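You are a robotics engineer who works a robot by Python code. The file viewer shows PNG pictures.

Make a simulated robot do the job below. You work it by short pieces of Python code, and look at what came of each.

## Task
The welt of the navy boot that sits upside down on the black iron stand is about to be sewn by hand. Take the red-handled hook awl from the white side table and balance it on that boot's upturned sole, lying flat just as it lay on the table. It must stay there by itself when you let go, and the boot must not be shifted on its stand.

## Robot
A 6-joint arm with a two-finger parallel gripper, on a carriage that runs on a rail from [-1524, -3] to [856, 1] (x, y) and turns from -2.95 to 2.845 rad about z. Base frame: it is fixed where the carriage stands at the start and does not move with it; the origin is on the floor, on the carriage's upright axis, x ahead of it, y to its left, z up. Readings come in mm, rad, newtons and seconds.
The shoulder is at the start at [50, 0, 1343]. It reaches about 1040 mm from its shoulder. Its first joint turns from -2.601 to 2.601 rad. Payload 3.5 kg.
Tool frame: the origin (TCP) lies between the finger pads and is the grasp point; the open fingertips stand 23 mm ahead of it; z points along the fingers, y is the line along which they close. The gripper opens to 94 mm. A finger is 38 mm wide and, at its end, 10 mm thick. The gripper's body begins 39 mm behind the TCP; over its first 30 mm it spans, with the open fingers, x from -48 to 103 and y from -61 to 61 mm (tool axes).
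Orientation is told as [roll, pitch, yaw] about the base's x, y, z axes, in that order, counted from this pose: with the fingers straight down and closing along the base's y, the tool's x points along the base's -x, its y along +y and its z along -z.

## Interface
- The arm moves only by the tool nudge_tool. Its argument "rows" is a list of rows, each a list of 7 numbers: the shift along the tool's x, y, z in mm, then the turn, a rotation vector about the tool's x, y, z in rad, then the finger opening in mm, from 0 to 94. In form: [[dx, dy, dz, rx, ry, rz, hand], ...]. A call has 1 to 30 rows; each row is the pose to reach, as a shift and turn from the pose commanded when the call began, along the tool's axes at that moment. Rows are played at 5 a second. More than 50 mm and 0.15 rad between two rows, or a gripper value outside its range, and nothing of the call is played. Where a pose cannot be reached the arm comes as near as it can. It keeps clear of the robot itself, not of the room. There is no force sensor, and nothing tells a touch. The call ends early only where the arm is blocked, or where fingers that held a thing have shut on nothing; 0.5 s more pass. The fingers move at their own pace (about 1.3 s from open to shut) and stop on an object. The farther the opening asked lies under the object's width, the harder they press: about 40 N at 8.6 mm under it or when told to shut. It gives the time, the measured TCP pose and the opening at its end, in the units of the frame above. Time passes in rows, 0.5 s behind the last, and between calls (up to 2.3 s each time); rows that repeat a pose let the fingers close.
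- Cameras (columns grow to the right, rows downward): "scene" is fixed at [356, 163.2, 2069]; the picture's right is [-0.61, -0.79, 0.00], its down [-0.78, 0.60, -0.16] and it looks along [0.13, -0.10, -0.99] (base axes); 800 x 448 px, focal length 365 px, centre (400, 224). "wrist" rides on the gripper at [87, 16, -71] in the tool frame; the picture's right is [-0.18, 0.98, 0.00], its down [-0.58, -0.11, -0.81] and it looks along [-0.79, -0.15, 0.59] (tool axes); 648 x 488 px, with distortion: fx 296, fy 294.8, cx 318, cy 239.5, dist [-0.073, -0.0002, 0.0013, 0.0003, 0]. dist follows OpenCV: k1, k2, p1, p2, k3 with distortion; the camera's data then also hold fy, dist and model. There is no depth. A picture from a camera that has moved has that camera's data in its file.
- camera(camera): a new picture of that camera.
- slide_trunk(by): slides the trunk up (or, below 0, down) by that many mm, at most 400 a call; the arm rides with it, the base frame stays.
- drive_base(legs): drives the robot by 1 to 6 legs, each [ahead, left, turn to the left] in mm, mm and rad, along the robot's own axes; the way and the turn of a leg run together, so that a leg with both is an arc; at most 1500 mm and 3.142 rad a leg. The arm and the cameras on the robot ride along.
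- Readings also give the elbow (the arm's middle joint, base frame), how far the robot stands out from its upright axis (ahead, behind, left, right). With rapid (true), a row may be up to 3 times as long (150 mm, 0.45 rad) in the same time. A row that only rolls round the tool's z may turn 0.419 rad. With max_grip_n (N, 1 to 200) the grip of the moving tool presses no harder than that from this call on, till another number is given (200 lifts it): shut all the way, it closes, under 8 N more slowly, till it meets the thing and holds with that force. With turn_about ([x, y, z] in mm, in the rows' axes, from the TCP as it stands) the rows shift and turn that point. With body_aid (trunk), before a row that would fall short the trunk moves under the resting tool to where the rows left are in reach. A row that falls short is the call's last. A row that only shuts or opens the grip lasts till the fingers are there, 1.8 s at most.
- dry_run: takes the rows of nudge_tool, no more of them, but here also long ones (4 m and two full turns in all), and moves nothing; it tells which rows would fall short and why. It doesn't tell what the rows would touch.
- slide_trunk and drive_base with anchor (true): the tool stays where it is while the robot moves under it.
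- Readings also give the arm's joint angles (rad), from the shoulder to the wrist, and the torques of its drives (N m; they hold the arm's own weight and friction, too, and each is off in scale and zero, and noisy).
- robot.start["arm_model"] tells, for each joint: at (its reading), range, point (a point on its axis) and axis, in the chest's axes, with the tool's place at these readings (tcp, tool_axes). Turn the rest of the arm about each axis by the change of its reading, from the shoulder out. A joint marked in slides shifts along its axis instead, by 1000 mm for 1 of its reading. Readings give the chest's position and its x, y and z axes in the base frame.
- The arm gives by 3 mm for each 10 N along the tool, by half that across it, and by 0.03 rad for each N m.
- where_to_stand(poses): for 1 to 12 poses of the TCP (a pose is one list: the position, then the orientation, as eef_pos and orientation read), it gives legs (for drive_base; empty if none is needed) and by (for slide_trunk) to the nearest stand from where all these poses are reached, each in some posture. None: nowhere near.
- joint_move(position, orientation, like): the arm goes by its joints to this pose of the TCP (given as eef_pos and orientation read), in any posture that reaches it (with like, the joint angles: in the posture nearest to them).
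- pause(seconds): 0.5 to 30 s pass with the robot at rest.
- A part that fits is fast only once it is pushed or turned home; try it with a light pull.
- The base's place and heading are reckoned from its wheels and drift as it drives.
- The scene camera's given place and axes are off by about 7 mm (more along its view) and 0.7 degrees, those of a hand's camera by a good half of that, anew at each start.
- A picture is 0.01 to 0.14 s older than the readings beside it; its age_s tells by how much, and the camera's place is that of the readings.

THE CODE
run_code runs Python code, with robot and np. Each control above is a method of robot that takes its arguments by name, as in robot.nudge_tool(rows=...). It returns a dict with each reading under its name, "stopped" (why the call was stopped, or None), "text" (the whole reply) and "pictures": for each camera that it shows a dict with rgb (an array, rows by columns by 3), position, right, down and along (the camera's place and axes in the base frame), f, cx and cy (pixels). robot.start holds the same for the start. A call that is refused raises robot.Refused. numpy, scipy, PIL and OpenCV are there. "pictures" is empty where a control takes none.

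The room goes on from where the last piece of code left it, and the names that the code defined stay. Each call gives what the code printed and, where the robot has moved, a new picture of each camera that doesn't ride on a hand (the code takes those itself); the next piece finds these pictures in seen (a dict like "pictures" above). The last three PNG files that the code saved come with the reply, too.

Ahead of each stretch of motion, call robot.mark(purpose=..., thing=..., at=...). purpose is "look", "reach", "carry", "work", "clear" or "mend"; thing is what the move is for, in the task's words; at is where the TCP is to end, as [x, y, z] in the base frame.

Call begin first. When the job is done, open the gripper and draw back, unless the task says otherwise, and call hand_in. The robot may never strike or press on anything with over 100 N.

Request:
begin()

```text
The code runs in /workdir/runs/start0.
time: 0.0
eef_pos: [350.0, -362.8, 1172.2]
orientation: [0.001, 0.001, 0.001]
finger_gap: 93.8
joint angles: [0.88, 0.0, 0.038, 0.031, 0.0, -1.571, -0.88]
joint torques: [0.03, -0.13, -0.05, 0.43, -0.02, -0.03, 0.0]
elbow: [284.0, -283.4, 1344.1]
trunk travel left (down, up): [-868.0, 102.0]
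robot x, y, heading: [0.6, 1.8, -0.002]
stands out: [1067.0, 1734.0, 240.0, 423.0]
chest position: [-0.6, 1.1, 1343.9]
chest axes: [[1.0, 0.0, 0.0], [0.0, 1.0, 0.0], [0.0, 0.0, 1.0]]
at 0 s; pictures: scene
```

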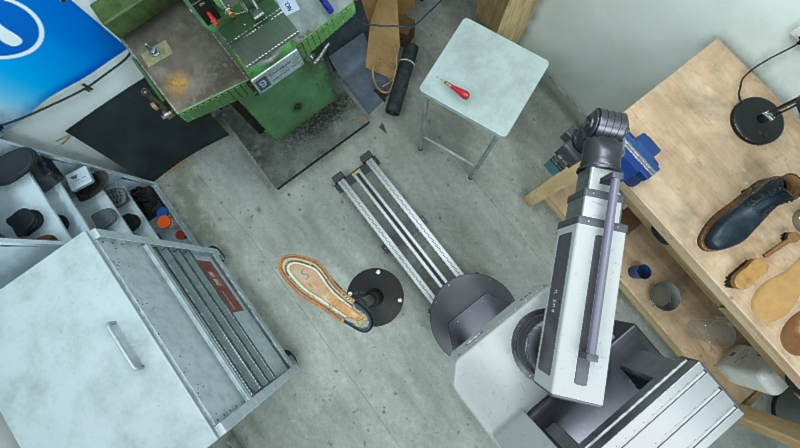

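```python
from PIL import Image
import cv2
s=robot.start
for k,v in s.items():
    if k not in('pictures',): print(k,v)
p=s['pictures']['scene']
print({k:v for k,v in p.items() if k!='rgb'})
im=Image.fromarray(p['rgb'])
im.crop((400,0,580,190)).resize((1080,1140),Image.BICUBIC).save('a.png')
im.crop((260,230,420,350)).resize((1280,960),Image.BICUBIC).save('b.png')
w=robot.camera(camera='wrist')
pw=w['pictures']['wrist']
print({k:v for k,v in pw.items() if k!='rgb'})
Image.fromarray(pw['rgb']).save('w.png')
```

```text
stopped None
text time: 0.0
eef_pos: [350.0, -362.8, 1172.2]
orientation: [0.001, 0.001, 0.001]
finger_gap: 93.8
joint angles: [0.88, 0.0, 0.038, 0.031, 0.0, -1.571, -0.88]
joint torques: [0.03, -0.13, -0.05, 0.43, -0.02, -0.03, 0.0]
elbow: [284.0, -283.4, 1344.1]
trunk travel left (down, up): [-868.0, 102.0]
robot x, y, heading: [0.6, 1.8, -0.002]
stands out: [1067.0, 1734.0, 240.0, 423.0]
chest position: [-0.6, 1.1, 1343.9]
chest axes: [[1.0, 0.0, 0.0], [0.0, 1.0, 0.0], [0.0, 0.0, 1.0]]
time 0.0
eef_pos [350.0, -362.8, 1172.2]
orientation [0.001, 0.001, 0.001]
finger_gap 93.8
joint angles [0.88, 0.0, 0.038, 0.031, 0.0, -1.571, -0.88]
joint torques [0.03, -0.13, -0.05, 0.43, -0.02, -0.03, 0.0]
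elbow [284.0, -283.4, 1344.1]
trunk travel left (down, up) [-868.0, 102.0]
robot x, y, heading [0.6, 1.8, -0.002]
stands out [1067.0, 1734.0, 240.0, 423.0]
chest position [-0.6, 1.1, 1343.9]
chest axes [[1.0, 0.0, 0.0], [0.0, 1.0, 0.0], [0.0, 0.0, 1.0]]
arm_model {'at': [0.87912, 0.0, 0.03787, 0.03176, 0.0, -1.5708, -0.87912], 'range': [[-2.56563, 2.56563], [0.0, 0.0], [0.0, 0.24435], [0.0, 0.24435], [-2.86234, 2.86234], [-2.00713, 2.00713], [-3.00197, 3.00197]], 'point': [[50.0, 0.0, -110.0], [50.0, 0.0, 0.0], [252.8, -244.9, 0.0], [285.8, -284.8, 0.0], [285.8, -284.8, 0.0], [349.6, -361.8, 0.0], [349.6, -361.8, -65.0]], 'axis': [[0.0, 0.0, -1.0], [0.0, 0.0, 0.0], [0.6378, -0.7702, 0.0], [0.6378, -0.7702, 0.0], [0.6378, -0.7702, 0.0], [-0.7702, -0.6378, 0.0], [-0.0001, 0.0, -1.0]], 'slides': [False, False, True, True, False, False, False], 'tcp': [349.6, -361.8, -172.0], 'tool_axes': [[-1.0, 0.0001, 0.0001], [0.0001, 1.0, 0.0], [-0.0001, 0.0, -1.0]]}
{'position': array([ 356. ,  163.2, 2069. ]), 'right': array([-0.6129, -0.7901,  0.    ]), 'down': array([-0.7799,  0.605 , -0.1604]), 'along': array([ 0.1268, -0.0983, -0.987 ]), 'f': 365.3, 'cx': 400.0, 'cy': 224.0, 'age_s': 0.079}
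{'position': array([ 263.2, -345.9, 1243.9]), 'right': array([1.844e-01, 9.829e-01, 1.000e-04]), 'down': array([ 0.5834, -0.1095,  0.8048]), 'along': array([ 0.791 , -0.1483, -0.5936]), 'f': 296.0, 'cx': 318.0, 'cy': 239.5, 'fy': 294.8, 'dist': array([-0.073 , -0.0002,  0.0013,  0.0003,  0.    ]), 'model': 'radial', 'age_s': 0.081}
at 0 s; pictures: a.png, b.png, w.png
```

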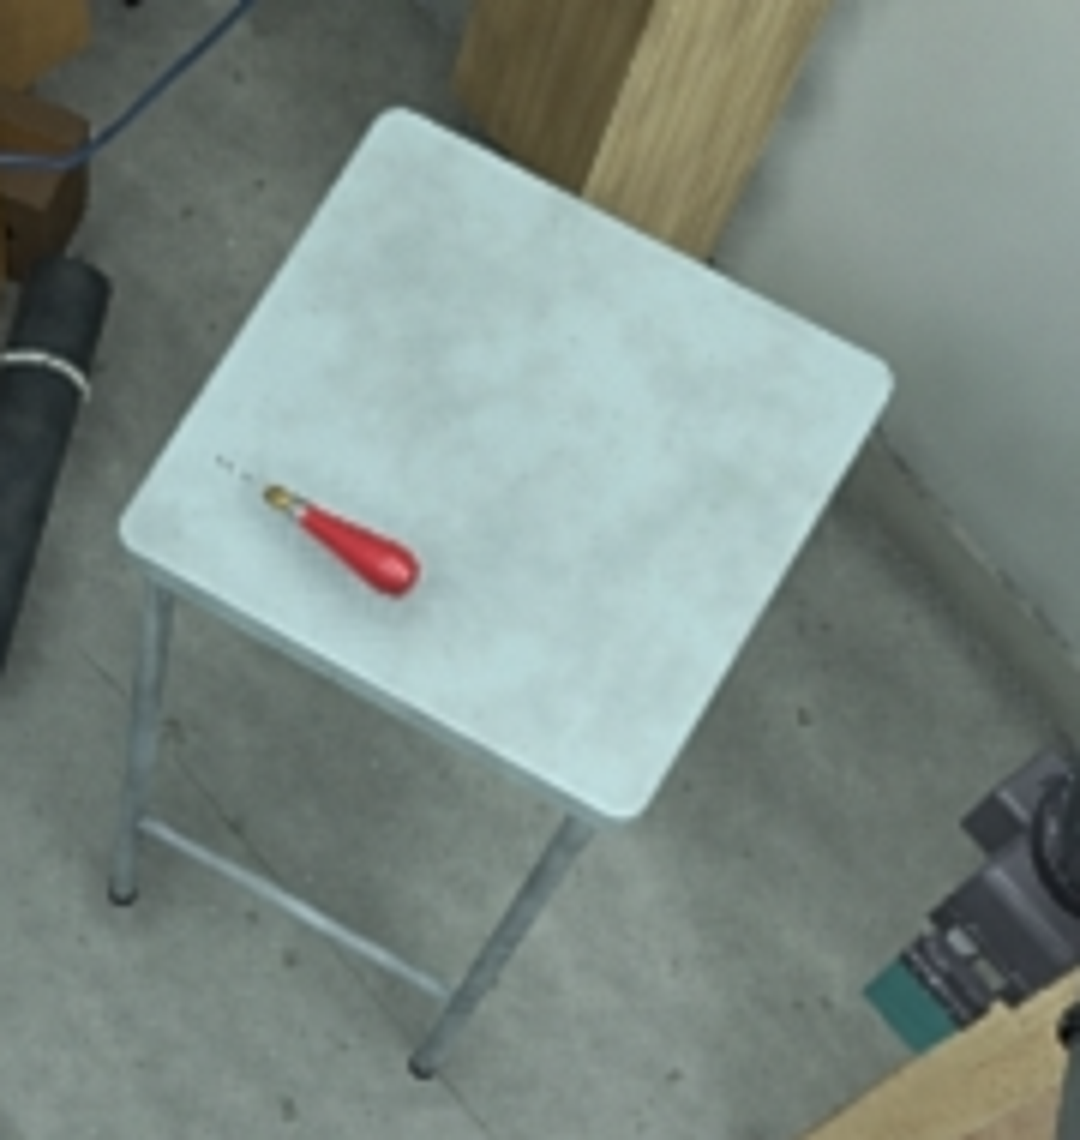

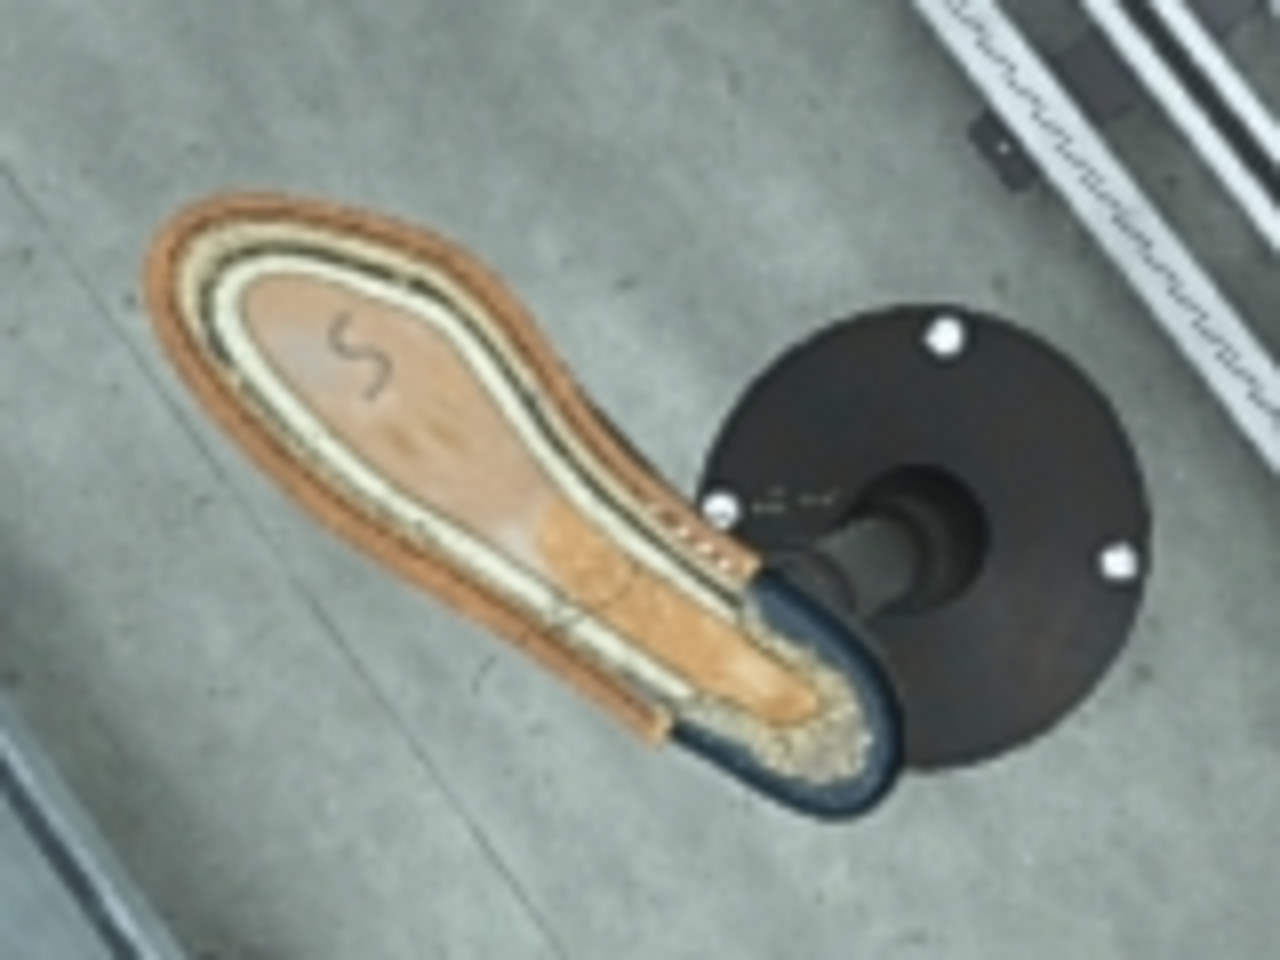

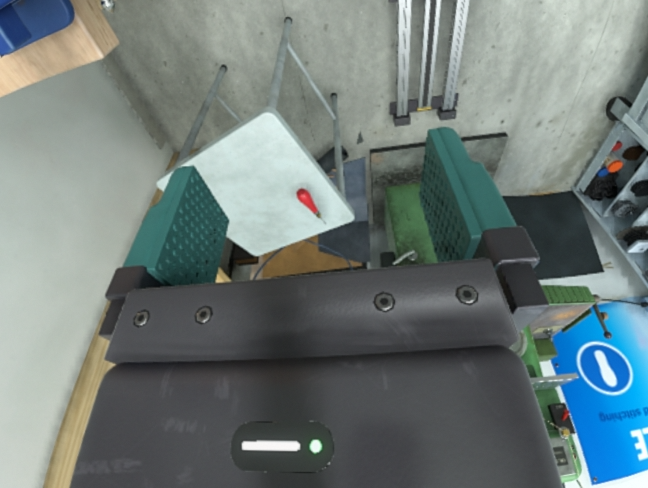

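```python
from scipy.spatial.transform import Rotation as Rot
np.set_printoptions(precision=3,suppress=True,linewidth=160)
def ray(p,u,v):
    if 'dist' in p:
        K=np.array([[p['f'],0,p['cx']],[0,p['fy'],p['cy']],[0,0,1]])
        x,y=cv2.undistortPointsIter(np.array([[[u,v]]],float),K,np.array(p['dist']),None,None,(3,50,1e-9))[0,0]
    else:
        x=(u-p['cx'])/p['f'];y=(v-p['cy'])/p['f']
    d=x*np.array(p['right'])+y*np.array(p['down'])+np.array(p['along'])
    return np.array(p['position'],float),d/np.linalg.norm(d)
def proj(p,X):
    X=np.atleast_2d(X)-p['position']
    c=np.stack([X@p['right'],X@p['down'],X@p['along']],1)
    if 'dist' in p:
        K=np.array([[p['f'],0,p['cx']],[0,p['fy'],p['cy']],[0,0,1]])
        return cv2.projectPoints(c,np.zeros(3),np.zeros(3),K,np.array(p['dist']))[0][:,0]
    return np.stack([p['cx']+p['f']*c[:,0]/c[:,2],p['cy']+p['f']*c[:,1]/c[:,2]],1)
def onz(p,u,v,z):
    o,d=ray(p,u,v);return o+d*(z-o[2])/d[2]
def tri(obs):
    A=np.zeros((3,3));b=np.zeros(3);rs=[ray(*o) for o in obs]
    for o,d in rs:
        M=np.eye(3)-np.outer(d,d);A+=M;b+=M@o
    X=np.linalg.solve(A,b)
    return X,[round(float(np.linalg.norm(np.cross(X-o,d))),1) for o,d in rs]
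def crop(p,box,sc,name):
    im=Image.fromarray(p['rgb']).crop(box)
    im.resize((im.width*sc,im.height*sc),Image.BICUBIC).save(name)
S0=p;W0=pw
crop(W0,(150,0,390,270),4,'w.png')
crop(W0,(285,175,345,235),16,'w2.png')
def sc(x,y): return (S0,400+x/6-.5,y/6-.5)
print('near corner',tri([sc(622,820),(W0,272,110)]))
print('corner',tri([sc(120,535),(W0,354,219)]))
print('far corner',tri([sc(395,106),(W0,256,257)]))
print('bulb',tri([sc(390,568),(W0,303,195)]))
print('brass',tri([sc(278,497),(W0,319,215)]))
print('foot',tri([sc(422,1070),(W0,288,20)]),tri([sc(122,897),(W0,334,95)]))
print('stand base',onz(S0,260+925/8,230+537/8,10))
for z in (800,900,1000,1100):
    print(z,onz(S0,260+165/8,230+225/8,z),onz(S0,260+880/8,230+800/8,z))
print(robot.dry_run(rows=[[0,0,300,0,0,0,94]])['text'])
print(robot.dry_run(rows=[[-450,0,0,0,0,0,94]])['text'])
```

```text
near corner (array([ 554.12 , -499.333,  703.047]), [10.0, 10.0])
corner (array([ 918.109, -368.925,  698.563]), [6.7, 6.7])
far corner (array([1054.949, -716.597,  699.296]), [8.4, 8.4])
bulb (array([ 783.438, -488.218,  713.555]), [8.1, 8.1])
brass (array([ 869.672, -462.931,  710.803]), [8.0, 8.0])
foot (array([ 576.788, -513.737,   47.075]), [6.8, 6.8]) (array([ 893.831, -399.676,   23.272]), [8.1, 8.1])
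stand base [379.391 315.796  10.   ]
800 [677.981 437.281 800.   ] [295.626 337.722 800.   ]
900 [652.609 415.683 900.   ] [300.384 323.97  900.   ]
1000 [ 627.236  394.085 1000.   ] [ 305.142  310.217 1000.   ]
1100 [ 601.863  372.487 1100.   ] [ 309.899  296.464 1100.   ]
would fall short: row 1 (row 1: the arm can't take that pose from this posture; short by 299.0 mm and 0.0 rad; the last pose is in reach with the trunk moved by -300.0 mm; with body_aid the robot looks for a place from which the rows are in reach)
every row is in reach
at 0 s; pictures: scene, w.png, w2.png
```

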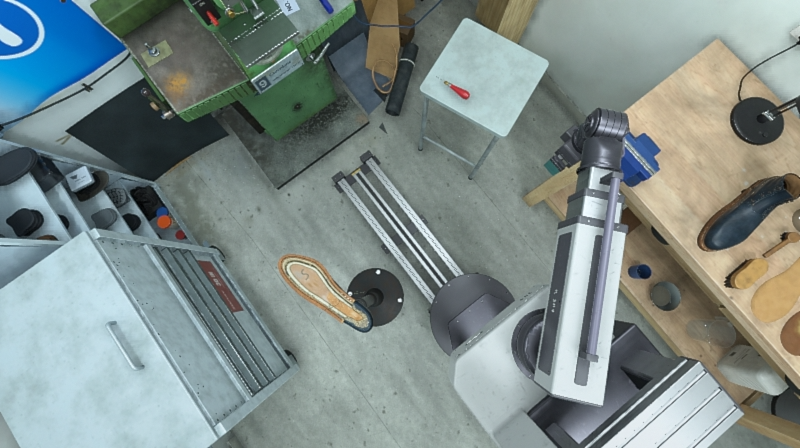

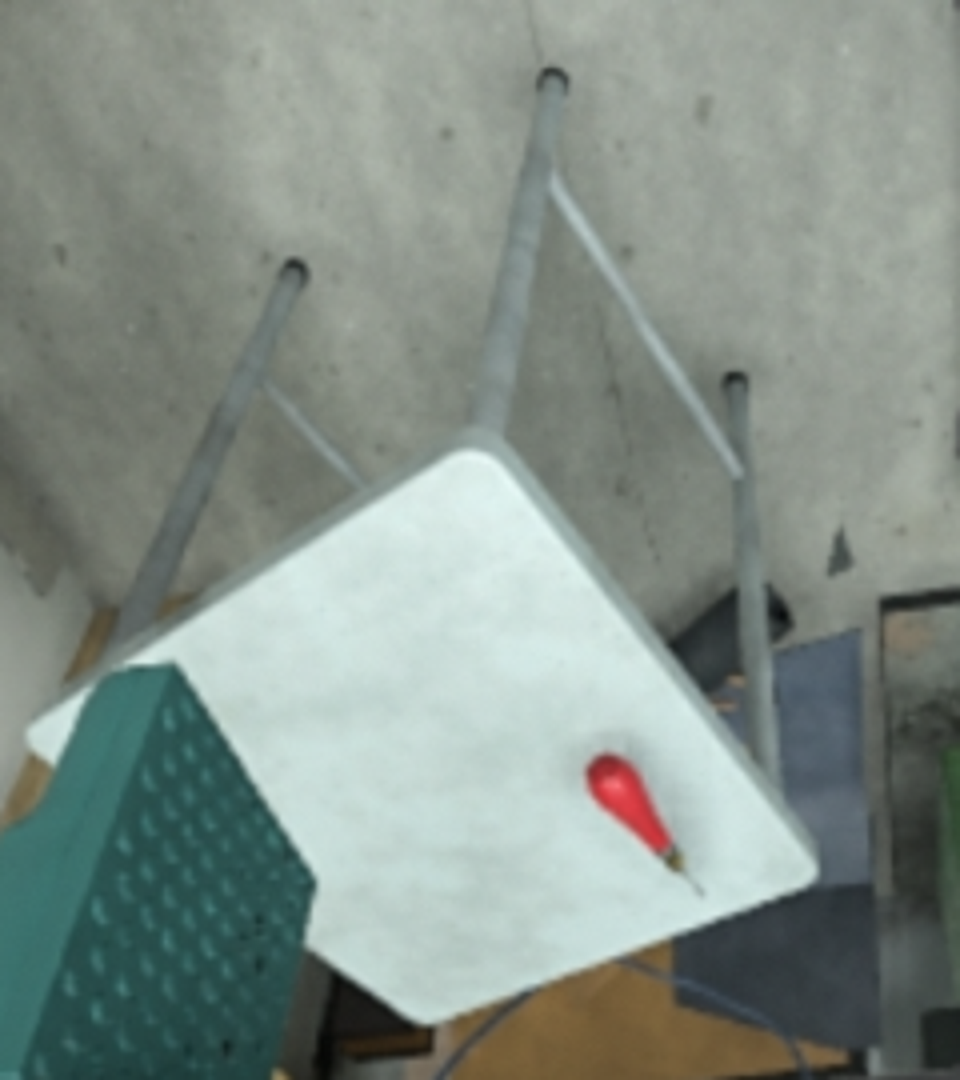

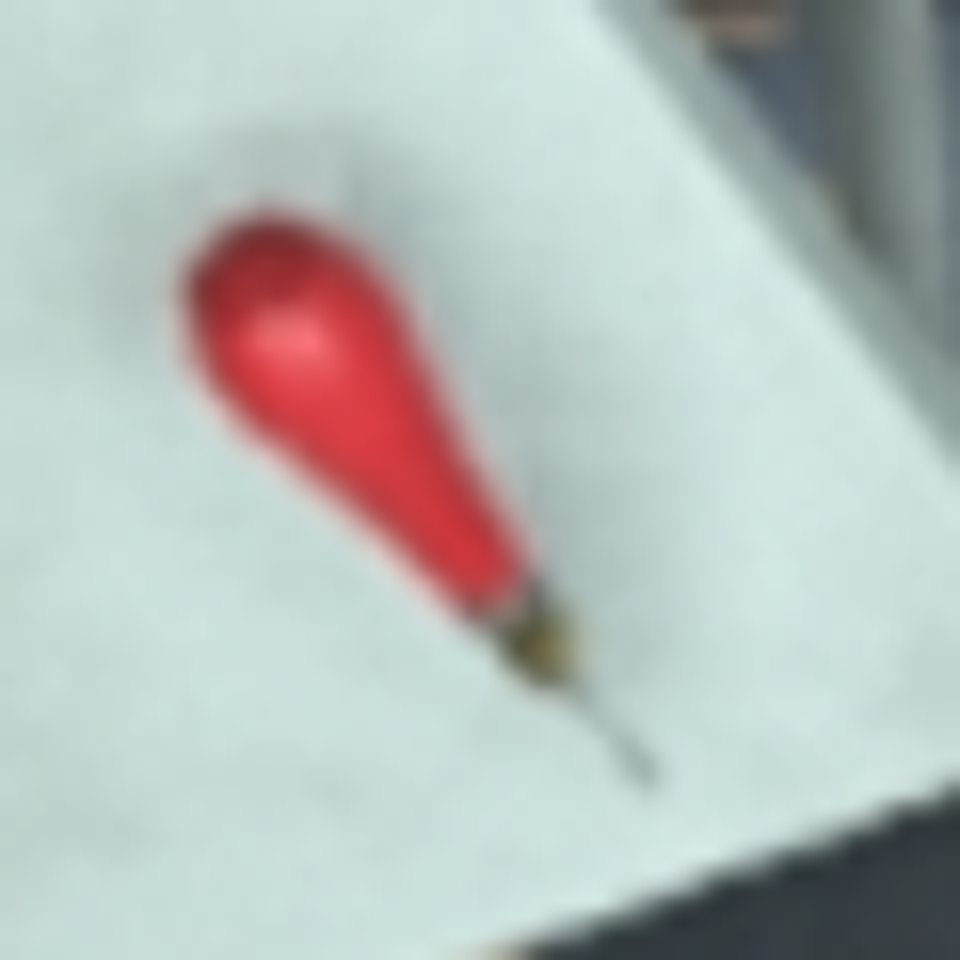

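```python
for nm,(u,v),zs in [('chest a',(455,360),(1150,1230)),('chest b',(455,385),(1150,1230)),('chest c',(498,446),(1150,1230)),('chest d',(548,287),(1150,1230)),('bench foot',(528,200),(0,)),('bench far corner',(719,39),(850,900,950)),('bench edge',(630,200),(850,900,950)),('bench edge2',(800,385),(850,900,950)),('bench end',(626,110),(850,900,950)),('vise',(645,135),(950,1000)),('disc',(431,320),(100,150))]:
    print(nm,[onz(S0,u,v,z) for z in zs])
for z in (850,900,950): print('bench corner w',onz(W0,103,57,z),onz(W0,0,96,z),onz(W0,72,0,z))
for dz in (5,20,40): print(robot.dry_run(rows=[[0,0,dz,0,0,0,94]])['text'])
print(robot.where_to_stand(poses=[[795,-485,715,0,0,0.285],[530,365,1080,0,0,0.26]])['text'])
crop(S0,(420,80,800,448),3,'a.png')
```

```text
chest a [array([ 131.383,  170.207, 1150.   ]), array([ 150.936,  169.597, 1230.   ])]
chest b [array([  87.339,  206.11 , 1150.   ]), array([ 110.726,  202.374, 1230.   ])]
chest c [array([ -77.523,  211.848, 1150.   ]), array([ -39.785,  207.613, 1230.   ])]
chest d [array([ 124.121, -121.257, 1150.   ]), array([ 144.306,  -96.495, 1230.   ])]
bench foot [array([ 278.196, -715.914,    0.   ])]
bench far corner [array([  337.898, -1310.002,   850.   ]), array([  338.64 , -1249.575,   900.   ]), array([  339.383, -1189.148,   950.   ])]
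bench edge [array([  96.517, -630.162,  850.   ]), array([ 107.161, -597.62 ,  900.   ]), array([ 117.804, -565.079,  950.   ])]
bench edge2 [array([-667.482, -639.877,  850.   ]), array([-625.501, -606.937,  900.   ]), array([-583.521, -573.997,  950.   ])]
bench end [array([ 344.294, -846.295,  850.   ]), array([ 344.774, -804.888,  900.   ]), array([ 345.254, -763.482,  950.   ])]
vise [array([ 244.74 , -752.385,  950.   ]), array([ 249.712, -711.474, 1000.   ])]
disc [array([106.96 , 151.038, 100.   ]), array([113.284, 151.347, 150.   ])]
bench corner w [ 350.142 -640.957  850.   ] [ 348.59  -838.533  850.   ] [ 281.557 -634.552  850.   ]
bench corner w [ 339.106 -603.504  900.   ] [ 337.751 -776.001  900.   ] [ 279.227 -597.911  900.   ]
bench corner w [ 328.07  -566.051  950.   ] [ 326.912 -713.468  950.   ] [ 276.897 -561.271  950.   ]
would fall short: row 1 (row 1: the arm can't take that pose from this posture; short by 5.0 mm and 0.0 rad; no clear posture reaches the last pose from here; with body_aid the robot looks for a place from which the rows are in reach)
would fall short: row 1 (row 1: the arm can't take that pose from this posture; short by 20.0 mm and 0.0 rad; no clear posture reaches the last pose from here; with body_aid the robot looks for a place from which the rows are in reach)
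would fall short: row 1 (row 1: the arm can't take that pose from this posture; short by 39.0 mm and 0.0 rad; no clear posture reaches the last pose from here; with body_aid the robot looks for a place from which the rows are in reach)
legs: None
by: None
at 0 s; pictures: scene, a.png
```

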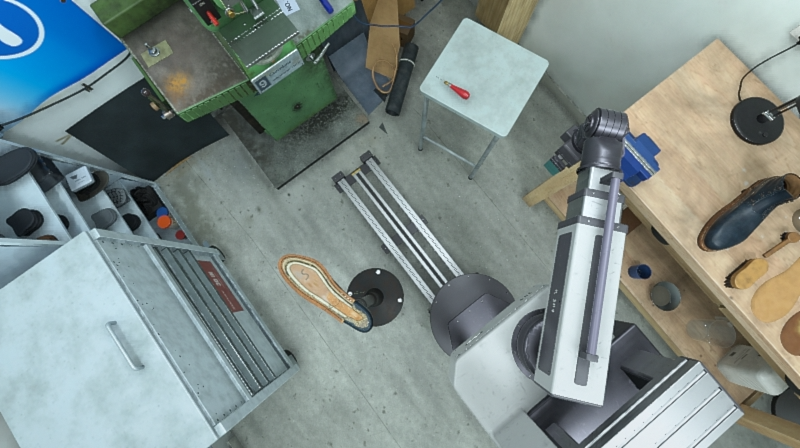

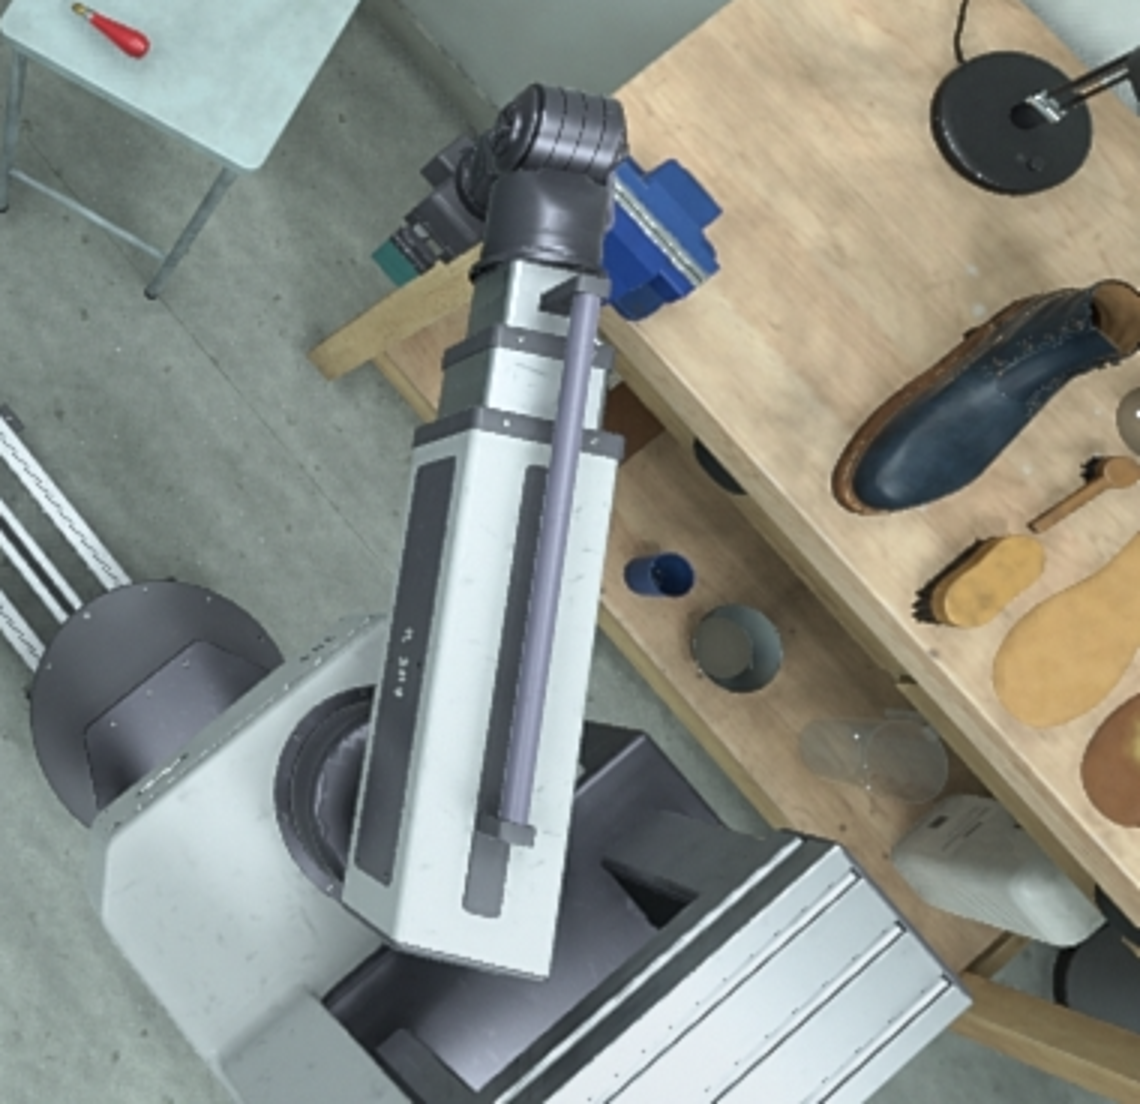

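```python
def Rtool(o): return Rot.from_euler('xyz',o).as_matrix()@np.diag([-1.,1,-1])
cur=dict(robot.start)
def show(r):
    print({k:r[k] for k in ('time','eef_pos','orientation','finger_gap','joint angles','joint torques','stopped') if k in r})
def plan_rows(xy,yaw,g0,g1,step=42,astep=0.12,nmin=2,via=None):
    p0=np.array(cur['eef_pos']);y0=cur['orientation'][2]
    R=Rtool([0,0,y0]);d=np.array([xy[0]-p0[0],xy[1]-p0[1],0.]);dy=yaw-y0
    c=d/2 if via is None else np.array([via[0]-p0[0],via[1]-p0[1],0.])
    for n in range(nmin,31):
        t=np.arange(0,n+1)/n;s_=(1-np.cos(np.pi*t))/2
        P=np.outer(2*s_*(1-s_),c)+np.outer(s_**2,d)
        if np.linalg.norm(np.diff(P,axis=0),axis=1).max()<=step and np.abs(np.diff(s_*dy)).max()<=astep: break
    return [[*map(float,(R.T@P[i])[:2]),0.,0.,0.,float(-dy*s_[i]),float(g0+(g1-g0)*s_[i])] for i in range(1,n+1)]
def do(r):
    global cur
    cur=r;show(r);return r
views={}
def snap(name,save=True):
    r=robot.camera(camera='wrist');p=r['pictures']['wrist']
    p['eef']=np.array(r.get('eef_pos',cur['eef_pos']));p['ori']=np.array(r.get('orientation',cur['orientation']));p['gap']=r.get('finger_gap',cur['finger_gap'])
    views[name]=p
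    if save: Image.fromarray(p['rgb']).resize((1296,976),Image.BICUBIC).save(name+'.png')
    return p
robot.mark(purpose='reach',thing='red-handled hook awl',at=[788,-487,730])
do(robot.drive_base(legs=[[70,0,0]]))
snap('t0',False)
rows=plan_rows((785,-488),0.285,94,94)
dr=robot.dry_run(rows=rows)['text'];print(len(rows),dr)
if 'every row' in dr:
    do(robot.nudge_tool(rows=rows))
    snap('t1')
    do(robot.slide_trunk(by=-310))
    snap('t2')
```

```text
{'time': 1.3, 'eef_pos': [419.0, -363.0, 1171.8], 'orientation': [0.001, 0.001, -0.001], 'finger_gap': 93.8, 'joint angles': [0.88, 0.0, 0.038, 0.031, 0.0, -1.571, -0.88], 'joint torques': [-0.15, -0.16, -0.22, -0.05, -0.04, -0.08, 0.02], 'stopped': None}
15 every row is in reach
{'time': 3.7, 'eef_pos': [658.4, -445.0, 1172.3], 'orientation': [-0.005, 0.001, 0.184], 'finger_gap': 93.8, 'joint angles': [0.688, 0.0, 0.152, 0.147, -0.002, -1.567, -0.874], 'joint torques': [0.37, -0.09, 0.3, 0.17, 0.04, 0.07, -0.01], 'stopped': None}
{'time': 7.6, 'eef_pos': [657.4, -445.3, 860.5], 'orientation': [-0.005, -0.001, 0.184], 'finger_gap': 93.8, 'joint angles': [0.688, 0.0, 0.152, 0.147, -0.002, -1.566, -0.874], 'joint torques': [0.04, -0.12, 0.32, 0.28, -0.02, -0.03, 0.01], 'stopped': None}
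at 8 s; pictures: scene, t1.png, t2.png
```

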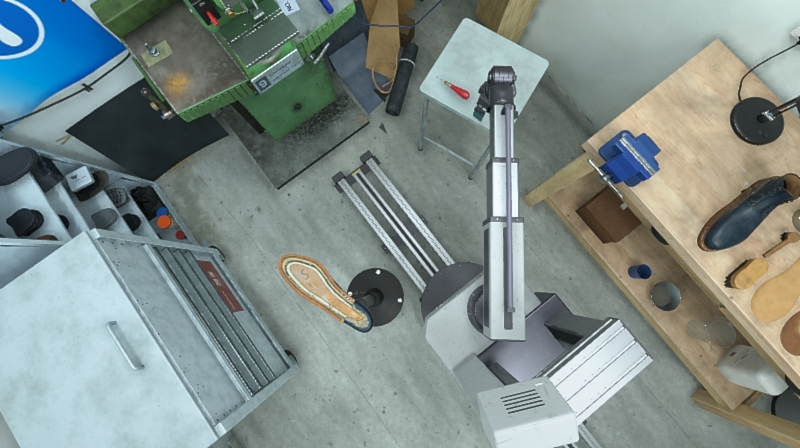

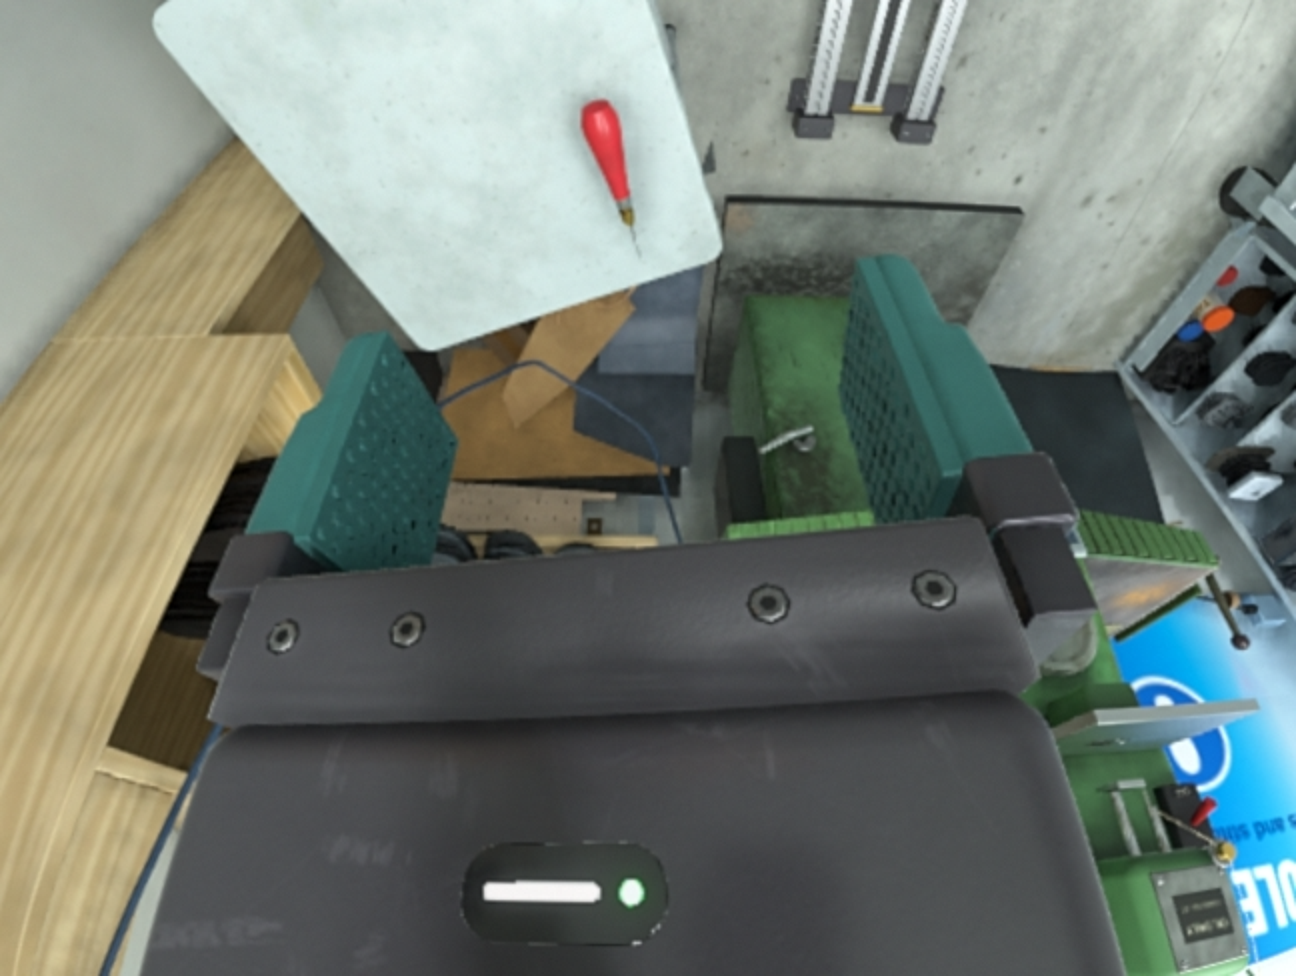

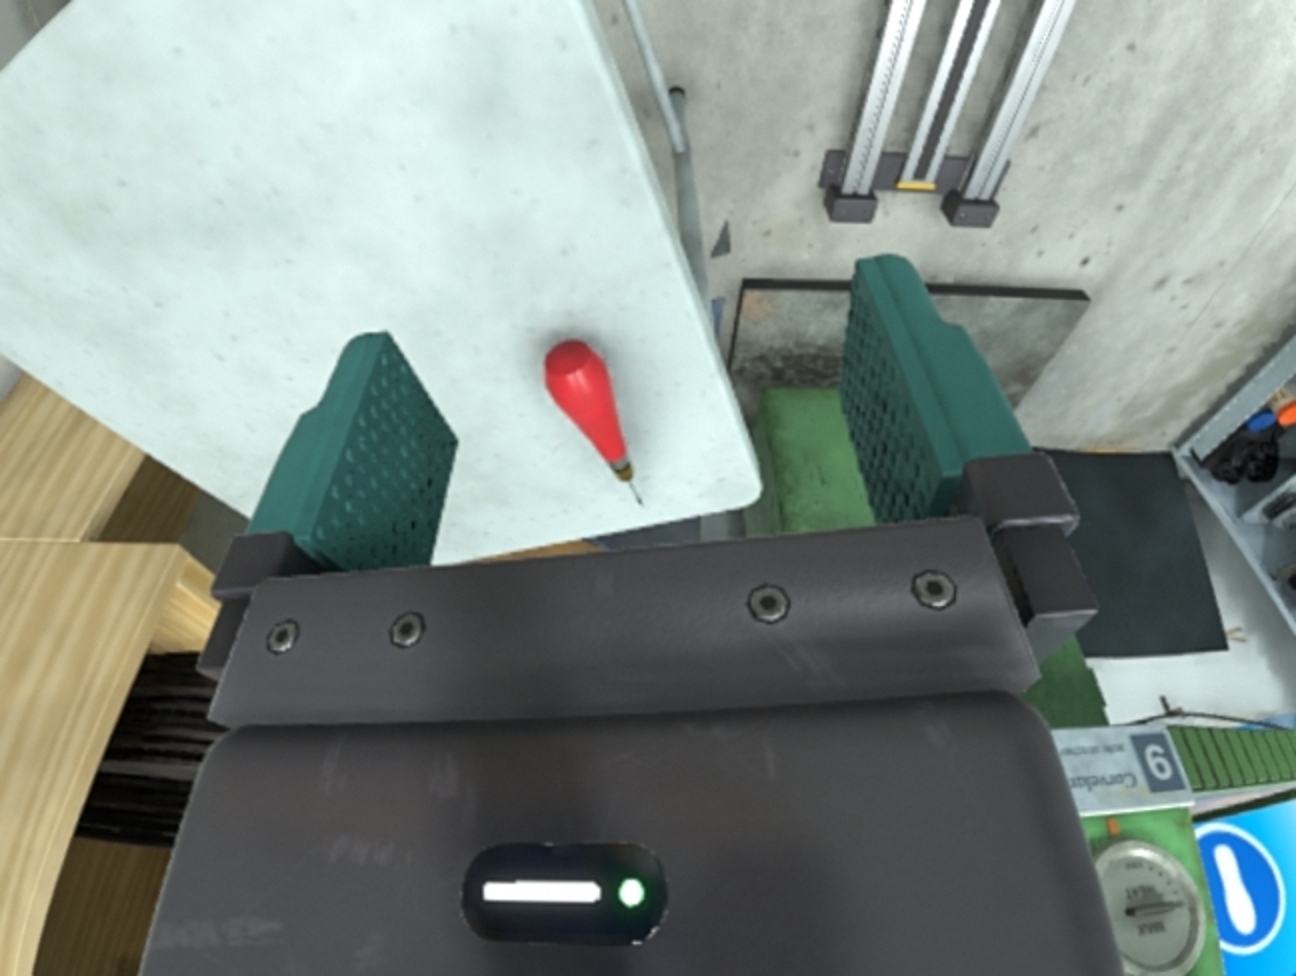

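```python
print(cur['text'])
def show(r): print(r['text'])
views['s']=W0;W0['eef']=np.array(robot.start['eef_pos']);W0['ori']=np.array(robot.start['orientation'])
for k,v in views.items(): print(k,v['eef'],v['ori'],v['position'],v['along'])
crop(views['t1'],(270,40,350,140),10,'a.png')
crop(views['t2'],(255,160,345,260),10,'b.png')
T1,T2=views['t1'],views['t2']
def h(p,x,y): return (p,x/2-.25,y/2-.25)
print(tri([h(T1,627,217),h(T2,624,473),(W0,318.3,215.3)]))
print(tri([h(T1,640,256),h(T2,642,504),(W0,325.6,223.7)]))
print(tri([h(T1,601,121),h(T2,577,376),(W0,303,195)]))
rows=plan_rows((785,-488),0.285,94,94)
print(np.array(rows));print(robot.dry_run(rows=rows)['text'])
```

```text
time: 7.6
eef_pos: [657.4, -445.3, 860.5]
orientation: [-0.005, -0.001, 0.184]
finger_gap: 93.8
joint angles: [0.688, 0.0, 0.152, 0.147, -0.002, -1.566, -0.874]
joint torques: [0.04, -0.12, 0.32, 0.28, -0.02, -0.03, 0.01]
elbow: [580.8, -382.2, 1034.9]
trunk travel left (down, up): [-558.0, 412.0]
robot x, y, heading: [69.4, 3.3, 0.0]
stands out: [997.0, 1804.0, 240.0, 508.0]
chest position: [69.7, -0.6, 1034.1]
chest axes: [[1.0, -0.0019, 0.0], [0.0019, 1.0, 0.0], [0.0, 0.0, 1.0]]
t0 [ 419.  -363.  1171.8] [ 0.001  0.001 -0.001] [ 331.9 -346.3 1242.7] [ 0.792 -0.15  -0.592]
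t1 [ 658.4 -445.  1172.3] [-0.005  0.001  0.184] [ 569.5 -444.8 1244. ] [ 0.807 -0.003 -0.591]
t2 [ 657.4 -445.3  860.5] [-0.005 -0.001  0.184] [ 569.8 -444.2  934.2] [ 0.808 -0.006 -0.589]
s [ 350.  -362.8 1172.2] [0.001 0.001 0.001] [ 263.2 -345.9 1243.9] [ 0.791 -0.148 -0.594]
(array([ 870.148, -456.371,  708.363]), [1.1, 2.5, 3.2])
(array([ 917.866, -444.125,  700.915]), [1.1, 1.7, 2.6])
(array([ 778.763, -477.846,  714.929]), [1.1, 2.3, 3.4])
[[ -11.233   -6.238    0.       0.       0.      -0.01    94.   ]
 [ -40.641  -22.569    0.       0.       0.      -0.035   94.   ]
 [ -76.992  -42.756    0.       0.       0.      -0.066   94.   ]
 [-106.401  -59.087    0.       0.       0.      -0.091   94.   ]
 [-117.634  -65.325    0.       0.       0.      -0.101   94.   ]]
every row is in reach
at 8 s; pictures: scene, a.png, b.png
```

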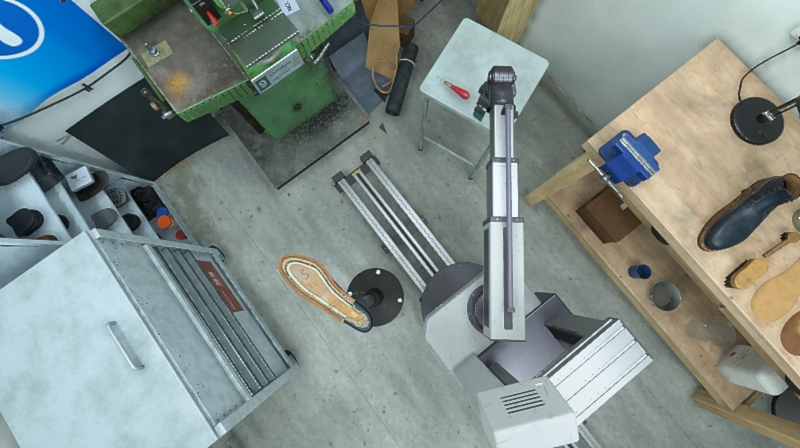

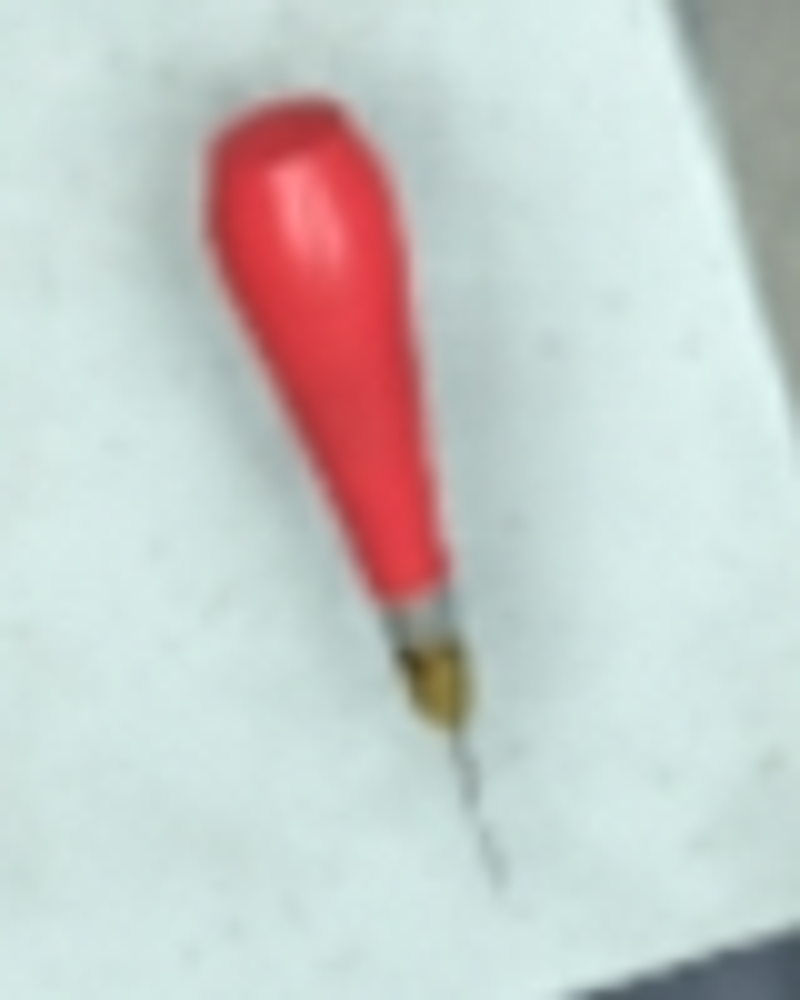

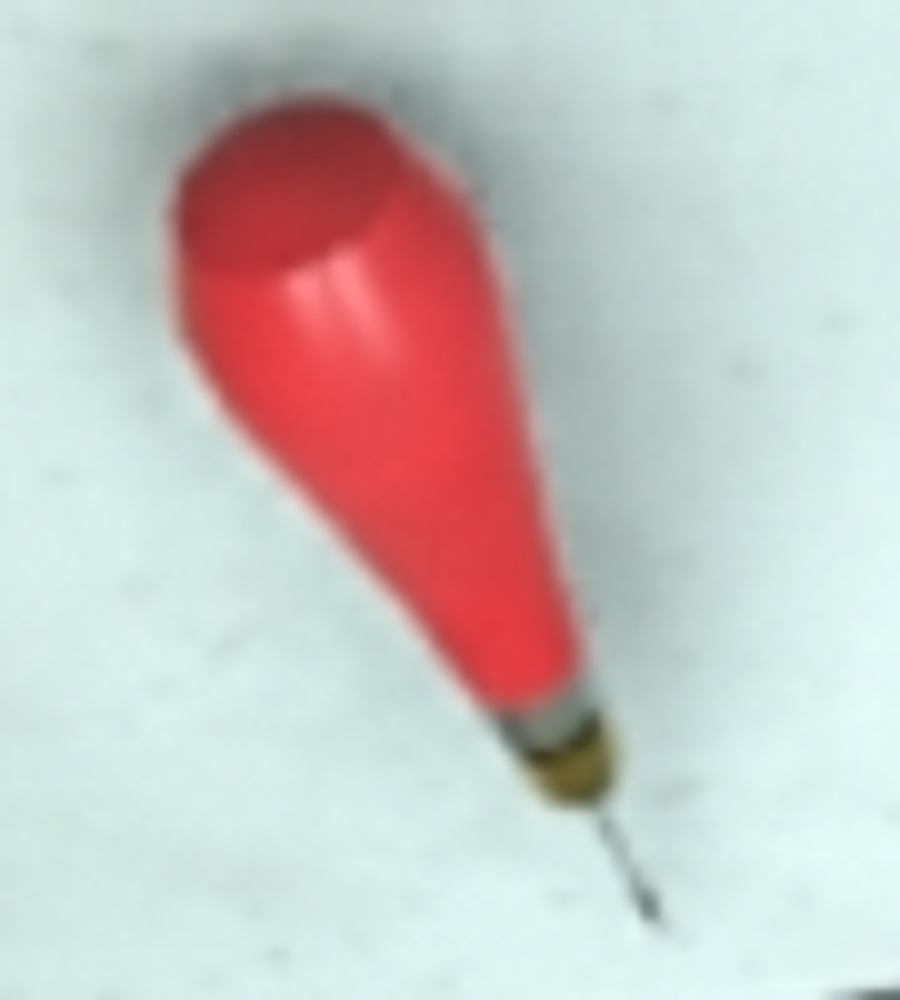

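```python
rows=plan_rows((787,-474),0.24,94,94,step=30)
last=rows[-1]
for dz in (-8,-6,-5,-4,-3,-2,0,2,3,4,5,6,8):
    r=list(last);r[2]=dz
    print(dz,robot.dry_run(rows=[r])['text'][:130])
```

```text
-8 would fall short: row 1 (row 1: the arm can't take that pose from this posture; short by 100.0 mm and 0.035 rad; no clear posture 
-6 would fall short: row 1 (row 1: the arm can't take that pose from this posture; short by 100.0 mm and 0.035 rad; no clear posture 
-5 would fall short: row 1 (row 1: the arm can't take that pose from this posture; short by 88.0 mm and 0.035 rad; no clear posture r
-4 would fall short: row 1 (row 1: the arm can't take that pose from this posture; short by 77.0 mm and 0.035 rad; no clear posture r
-3 would fall short: row 1 (row 1: the arm can't take that pose from this posture; short by 55.0 mm and 0.017 rad; no clear posture r
-2 every row is in reach
0 every row is in reach
2 every row is in reach
3 would fall short: row 1 (row 1: the arm can't take that pose from this posture; short by 23.0 mm and 0.017 rad; no clear posture r
4 would fall short: row 1 (row 1: the arm can't take that pose from this posture; short by 46.0 mm and 0.017 rad; no clear posture r
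5 would fall short: row 1 (row 1: the arm can't take that pose from this posture; short by 55.0 mm and 0.017 rad; no clear posture r
6 would fall short: row 1 (row 1: the arm can't take that pose from this posture; short by 66.0 mm and 0.035 rad; no clear posture r
8 would fall short: row 1 (row 1: the arm can't take that pose from this posture; short by 88.0 mm and 0.035 rad; no clear posture r
at 8 s; pictures: scene
```

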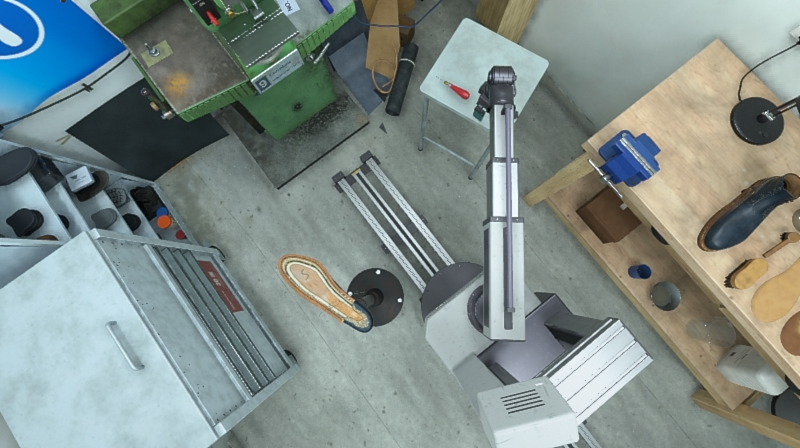

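```python
robot.mark(purpose='reach',thing='red-handled hook awl',at=[787,-474,730])
do(robot.nudge_tool(rows=rows))
T3=snap('t3')
print(T3['eef'],T3['ori'],T3['position'])
```

```text
time: 9.5
eef_pos: [787.3, -472.6, 860.9]
orientation: [0.001, -0.005, 0.238]
finger_gap: 93.8
joint angles: [0.616, 0.0, 0.211, 0.206, 0.003, -1.567, -0.855]
joint torques: [0.39, -0.08, -0.31, -0.08, 0.01, 0.04, 0.0]
elbow: [705.8, -414.7, 1033.1]
joints allow a turn about the tool's z of: [3.84, -2.094]
trunk travel left (down, up): [-558.0, 412.0]
robot x, y, heading: [69.4, 3.3, 0.0]
stands out: [997.0, 1804.0, 240.0, 536.0]
chest position: [69.7, -0.6, 1034.4]
chest axes: [[1.0, -0.0019, 0.0], [0.0019, 1.0, 0.0], [0.0, 0.0, 1.0]]
[ 787.3 -472.6  860.9] [ 0.001 -0.005  0.238] [ 698.4 -478.   933.5]
at 10 s; pictures: scene, t3.png
```

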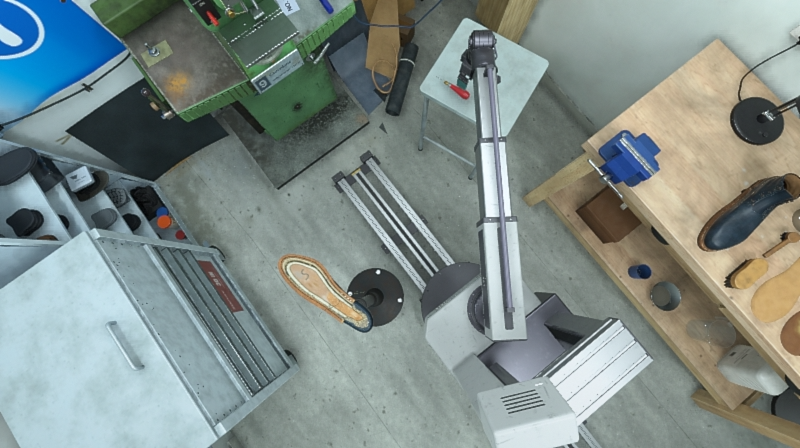

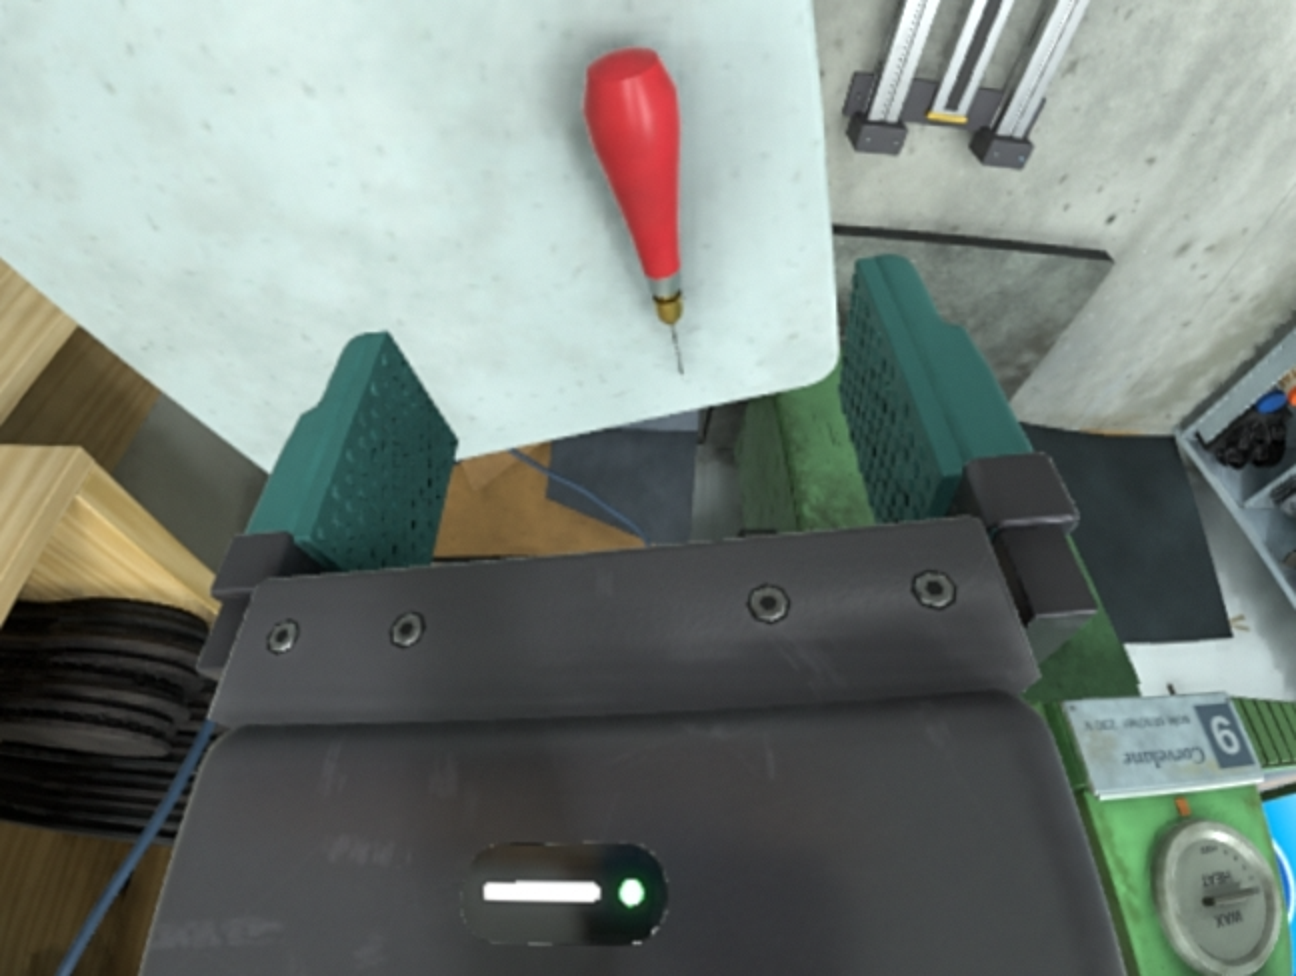

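```python
print('tip',tri([h(T1,640,256),h(T2,642,504),h(T3,682,373)]),tri([h(T2,642,504),h(T3,682,373)]))
print('brass',tri([h(T1,627,217),h(T2,624,473),h(T3,669,308)]),tri([h(T2,624,473),h(T3,669,308)]))
print('butt',tri([(T1,270+28-.5,40+12.8-.5),(T2,255+29-.5,160+18.5-.5),h(T3,622,65)]),tri([(T2,255+29-.5,160+18.5-.5),h(T3,622,65)]))
def toolcam(p):
    R=Rtool(p['ori']);q=dict(p)
    q['position']=R.T@(p['position']-p['eef'])
    for k in('right','down','along'):q[k]=R.T@p[k]
    return q
for k,v in views.items():
    q=toolcam(v);print(k,q['position'],q['right'],q['along'])
q=toolcam(T3)
pts=np.array([[x,y,23] for y in(-46.9,46.9) for x in(19,-19)])
print(proj(q,pts)*2+.5)
for uv in [(386,333),(457,441),(858,260),(839,385)]:
    o,d=ray(*h(q,*uv));print(uv,o+d*(23-o[2])/d[2])
crop(T3,(270,10,370,200),6,'a.png')
crop(T3,(100,140,260,300),6,'b.png')
crop(T3,(400,110,560,280),6,'c.png')
```

```text
tip (array([ 918.2  , -442.697,  702.02 ]), [1.0, 0.3, 0.9]) (array([ 918.259, -442.187,  701.856]), [0.5, 0.5])
brass (array([ 869.753, -454.753,  710.603]), [1.6, 0.6, 1.0]) (array([ 869.328, -453.98 ,  710.776]), [0.2, 0.2])
butt (array([ 767.463, -479.864,  715.142]), [1.4, 0.1, 1.3]) (array([ 768.621, -479.413,  714.012]), [0.5, 0.5])
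t0 [ 87.188  16.684 -70.796] [-0.185  0.983  0.001] [-0.793 -0.15   0.591]
t1 [ 87.434  16.104 -71.694] [-0.184  0.983 -0.001] [-0.793 -0.148  0.591]
t2 [ 85.846  16.74  -73.871] [-0.187  0.982 -0.   ] [-0.793 -0.15   0.591]
s [ 86.855  17.058 -71.596] [-0.185  0.983  0.001] [-0.791 -0.15   0.593]
t3 [ 87.303  15.784 -73.022] [-0.184  0.983  0.001] [-0.793 -0.149  0.591]
[[399.824 330.399]
 [472.284 444.869]
 [871.76  257.293]
 [852.043 398.506]]
(386, 333) [ 18.971 -50.101  23.   ]
(457, 441) [-16.805 -50.119  23.   ]
(858, 260) [18.806 44.431 23.   ]
(839, 385) [-13.944  43.507  23.   ]
at 10 s; pictures: a.png, b.png, c.png
```

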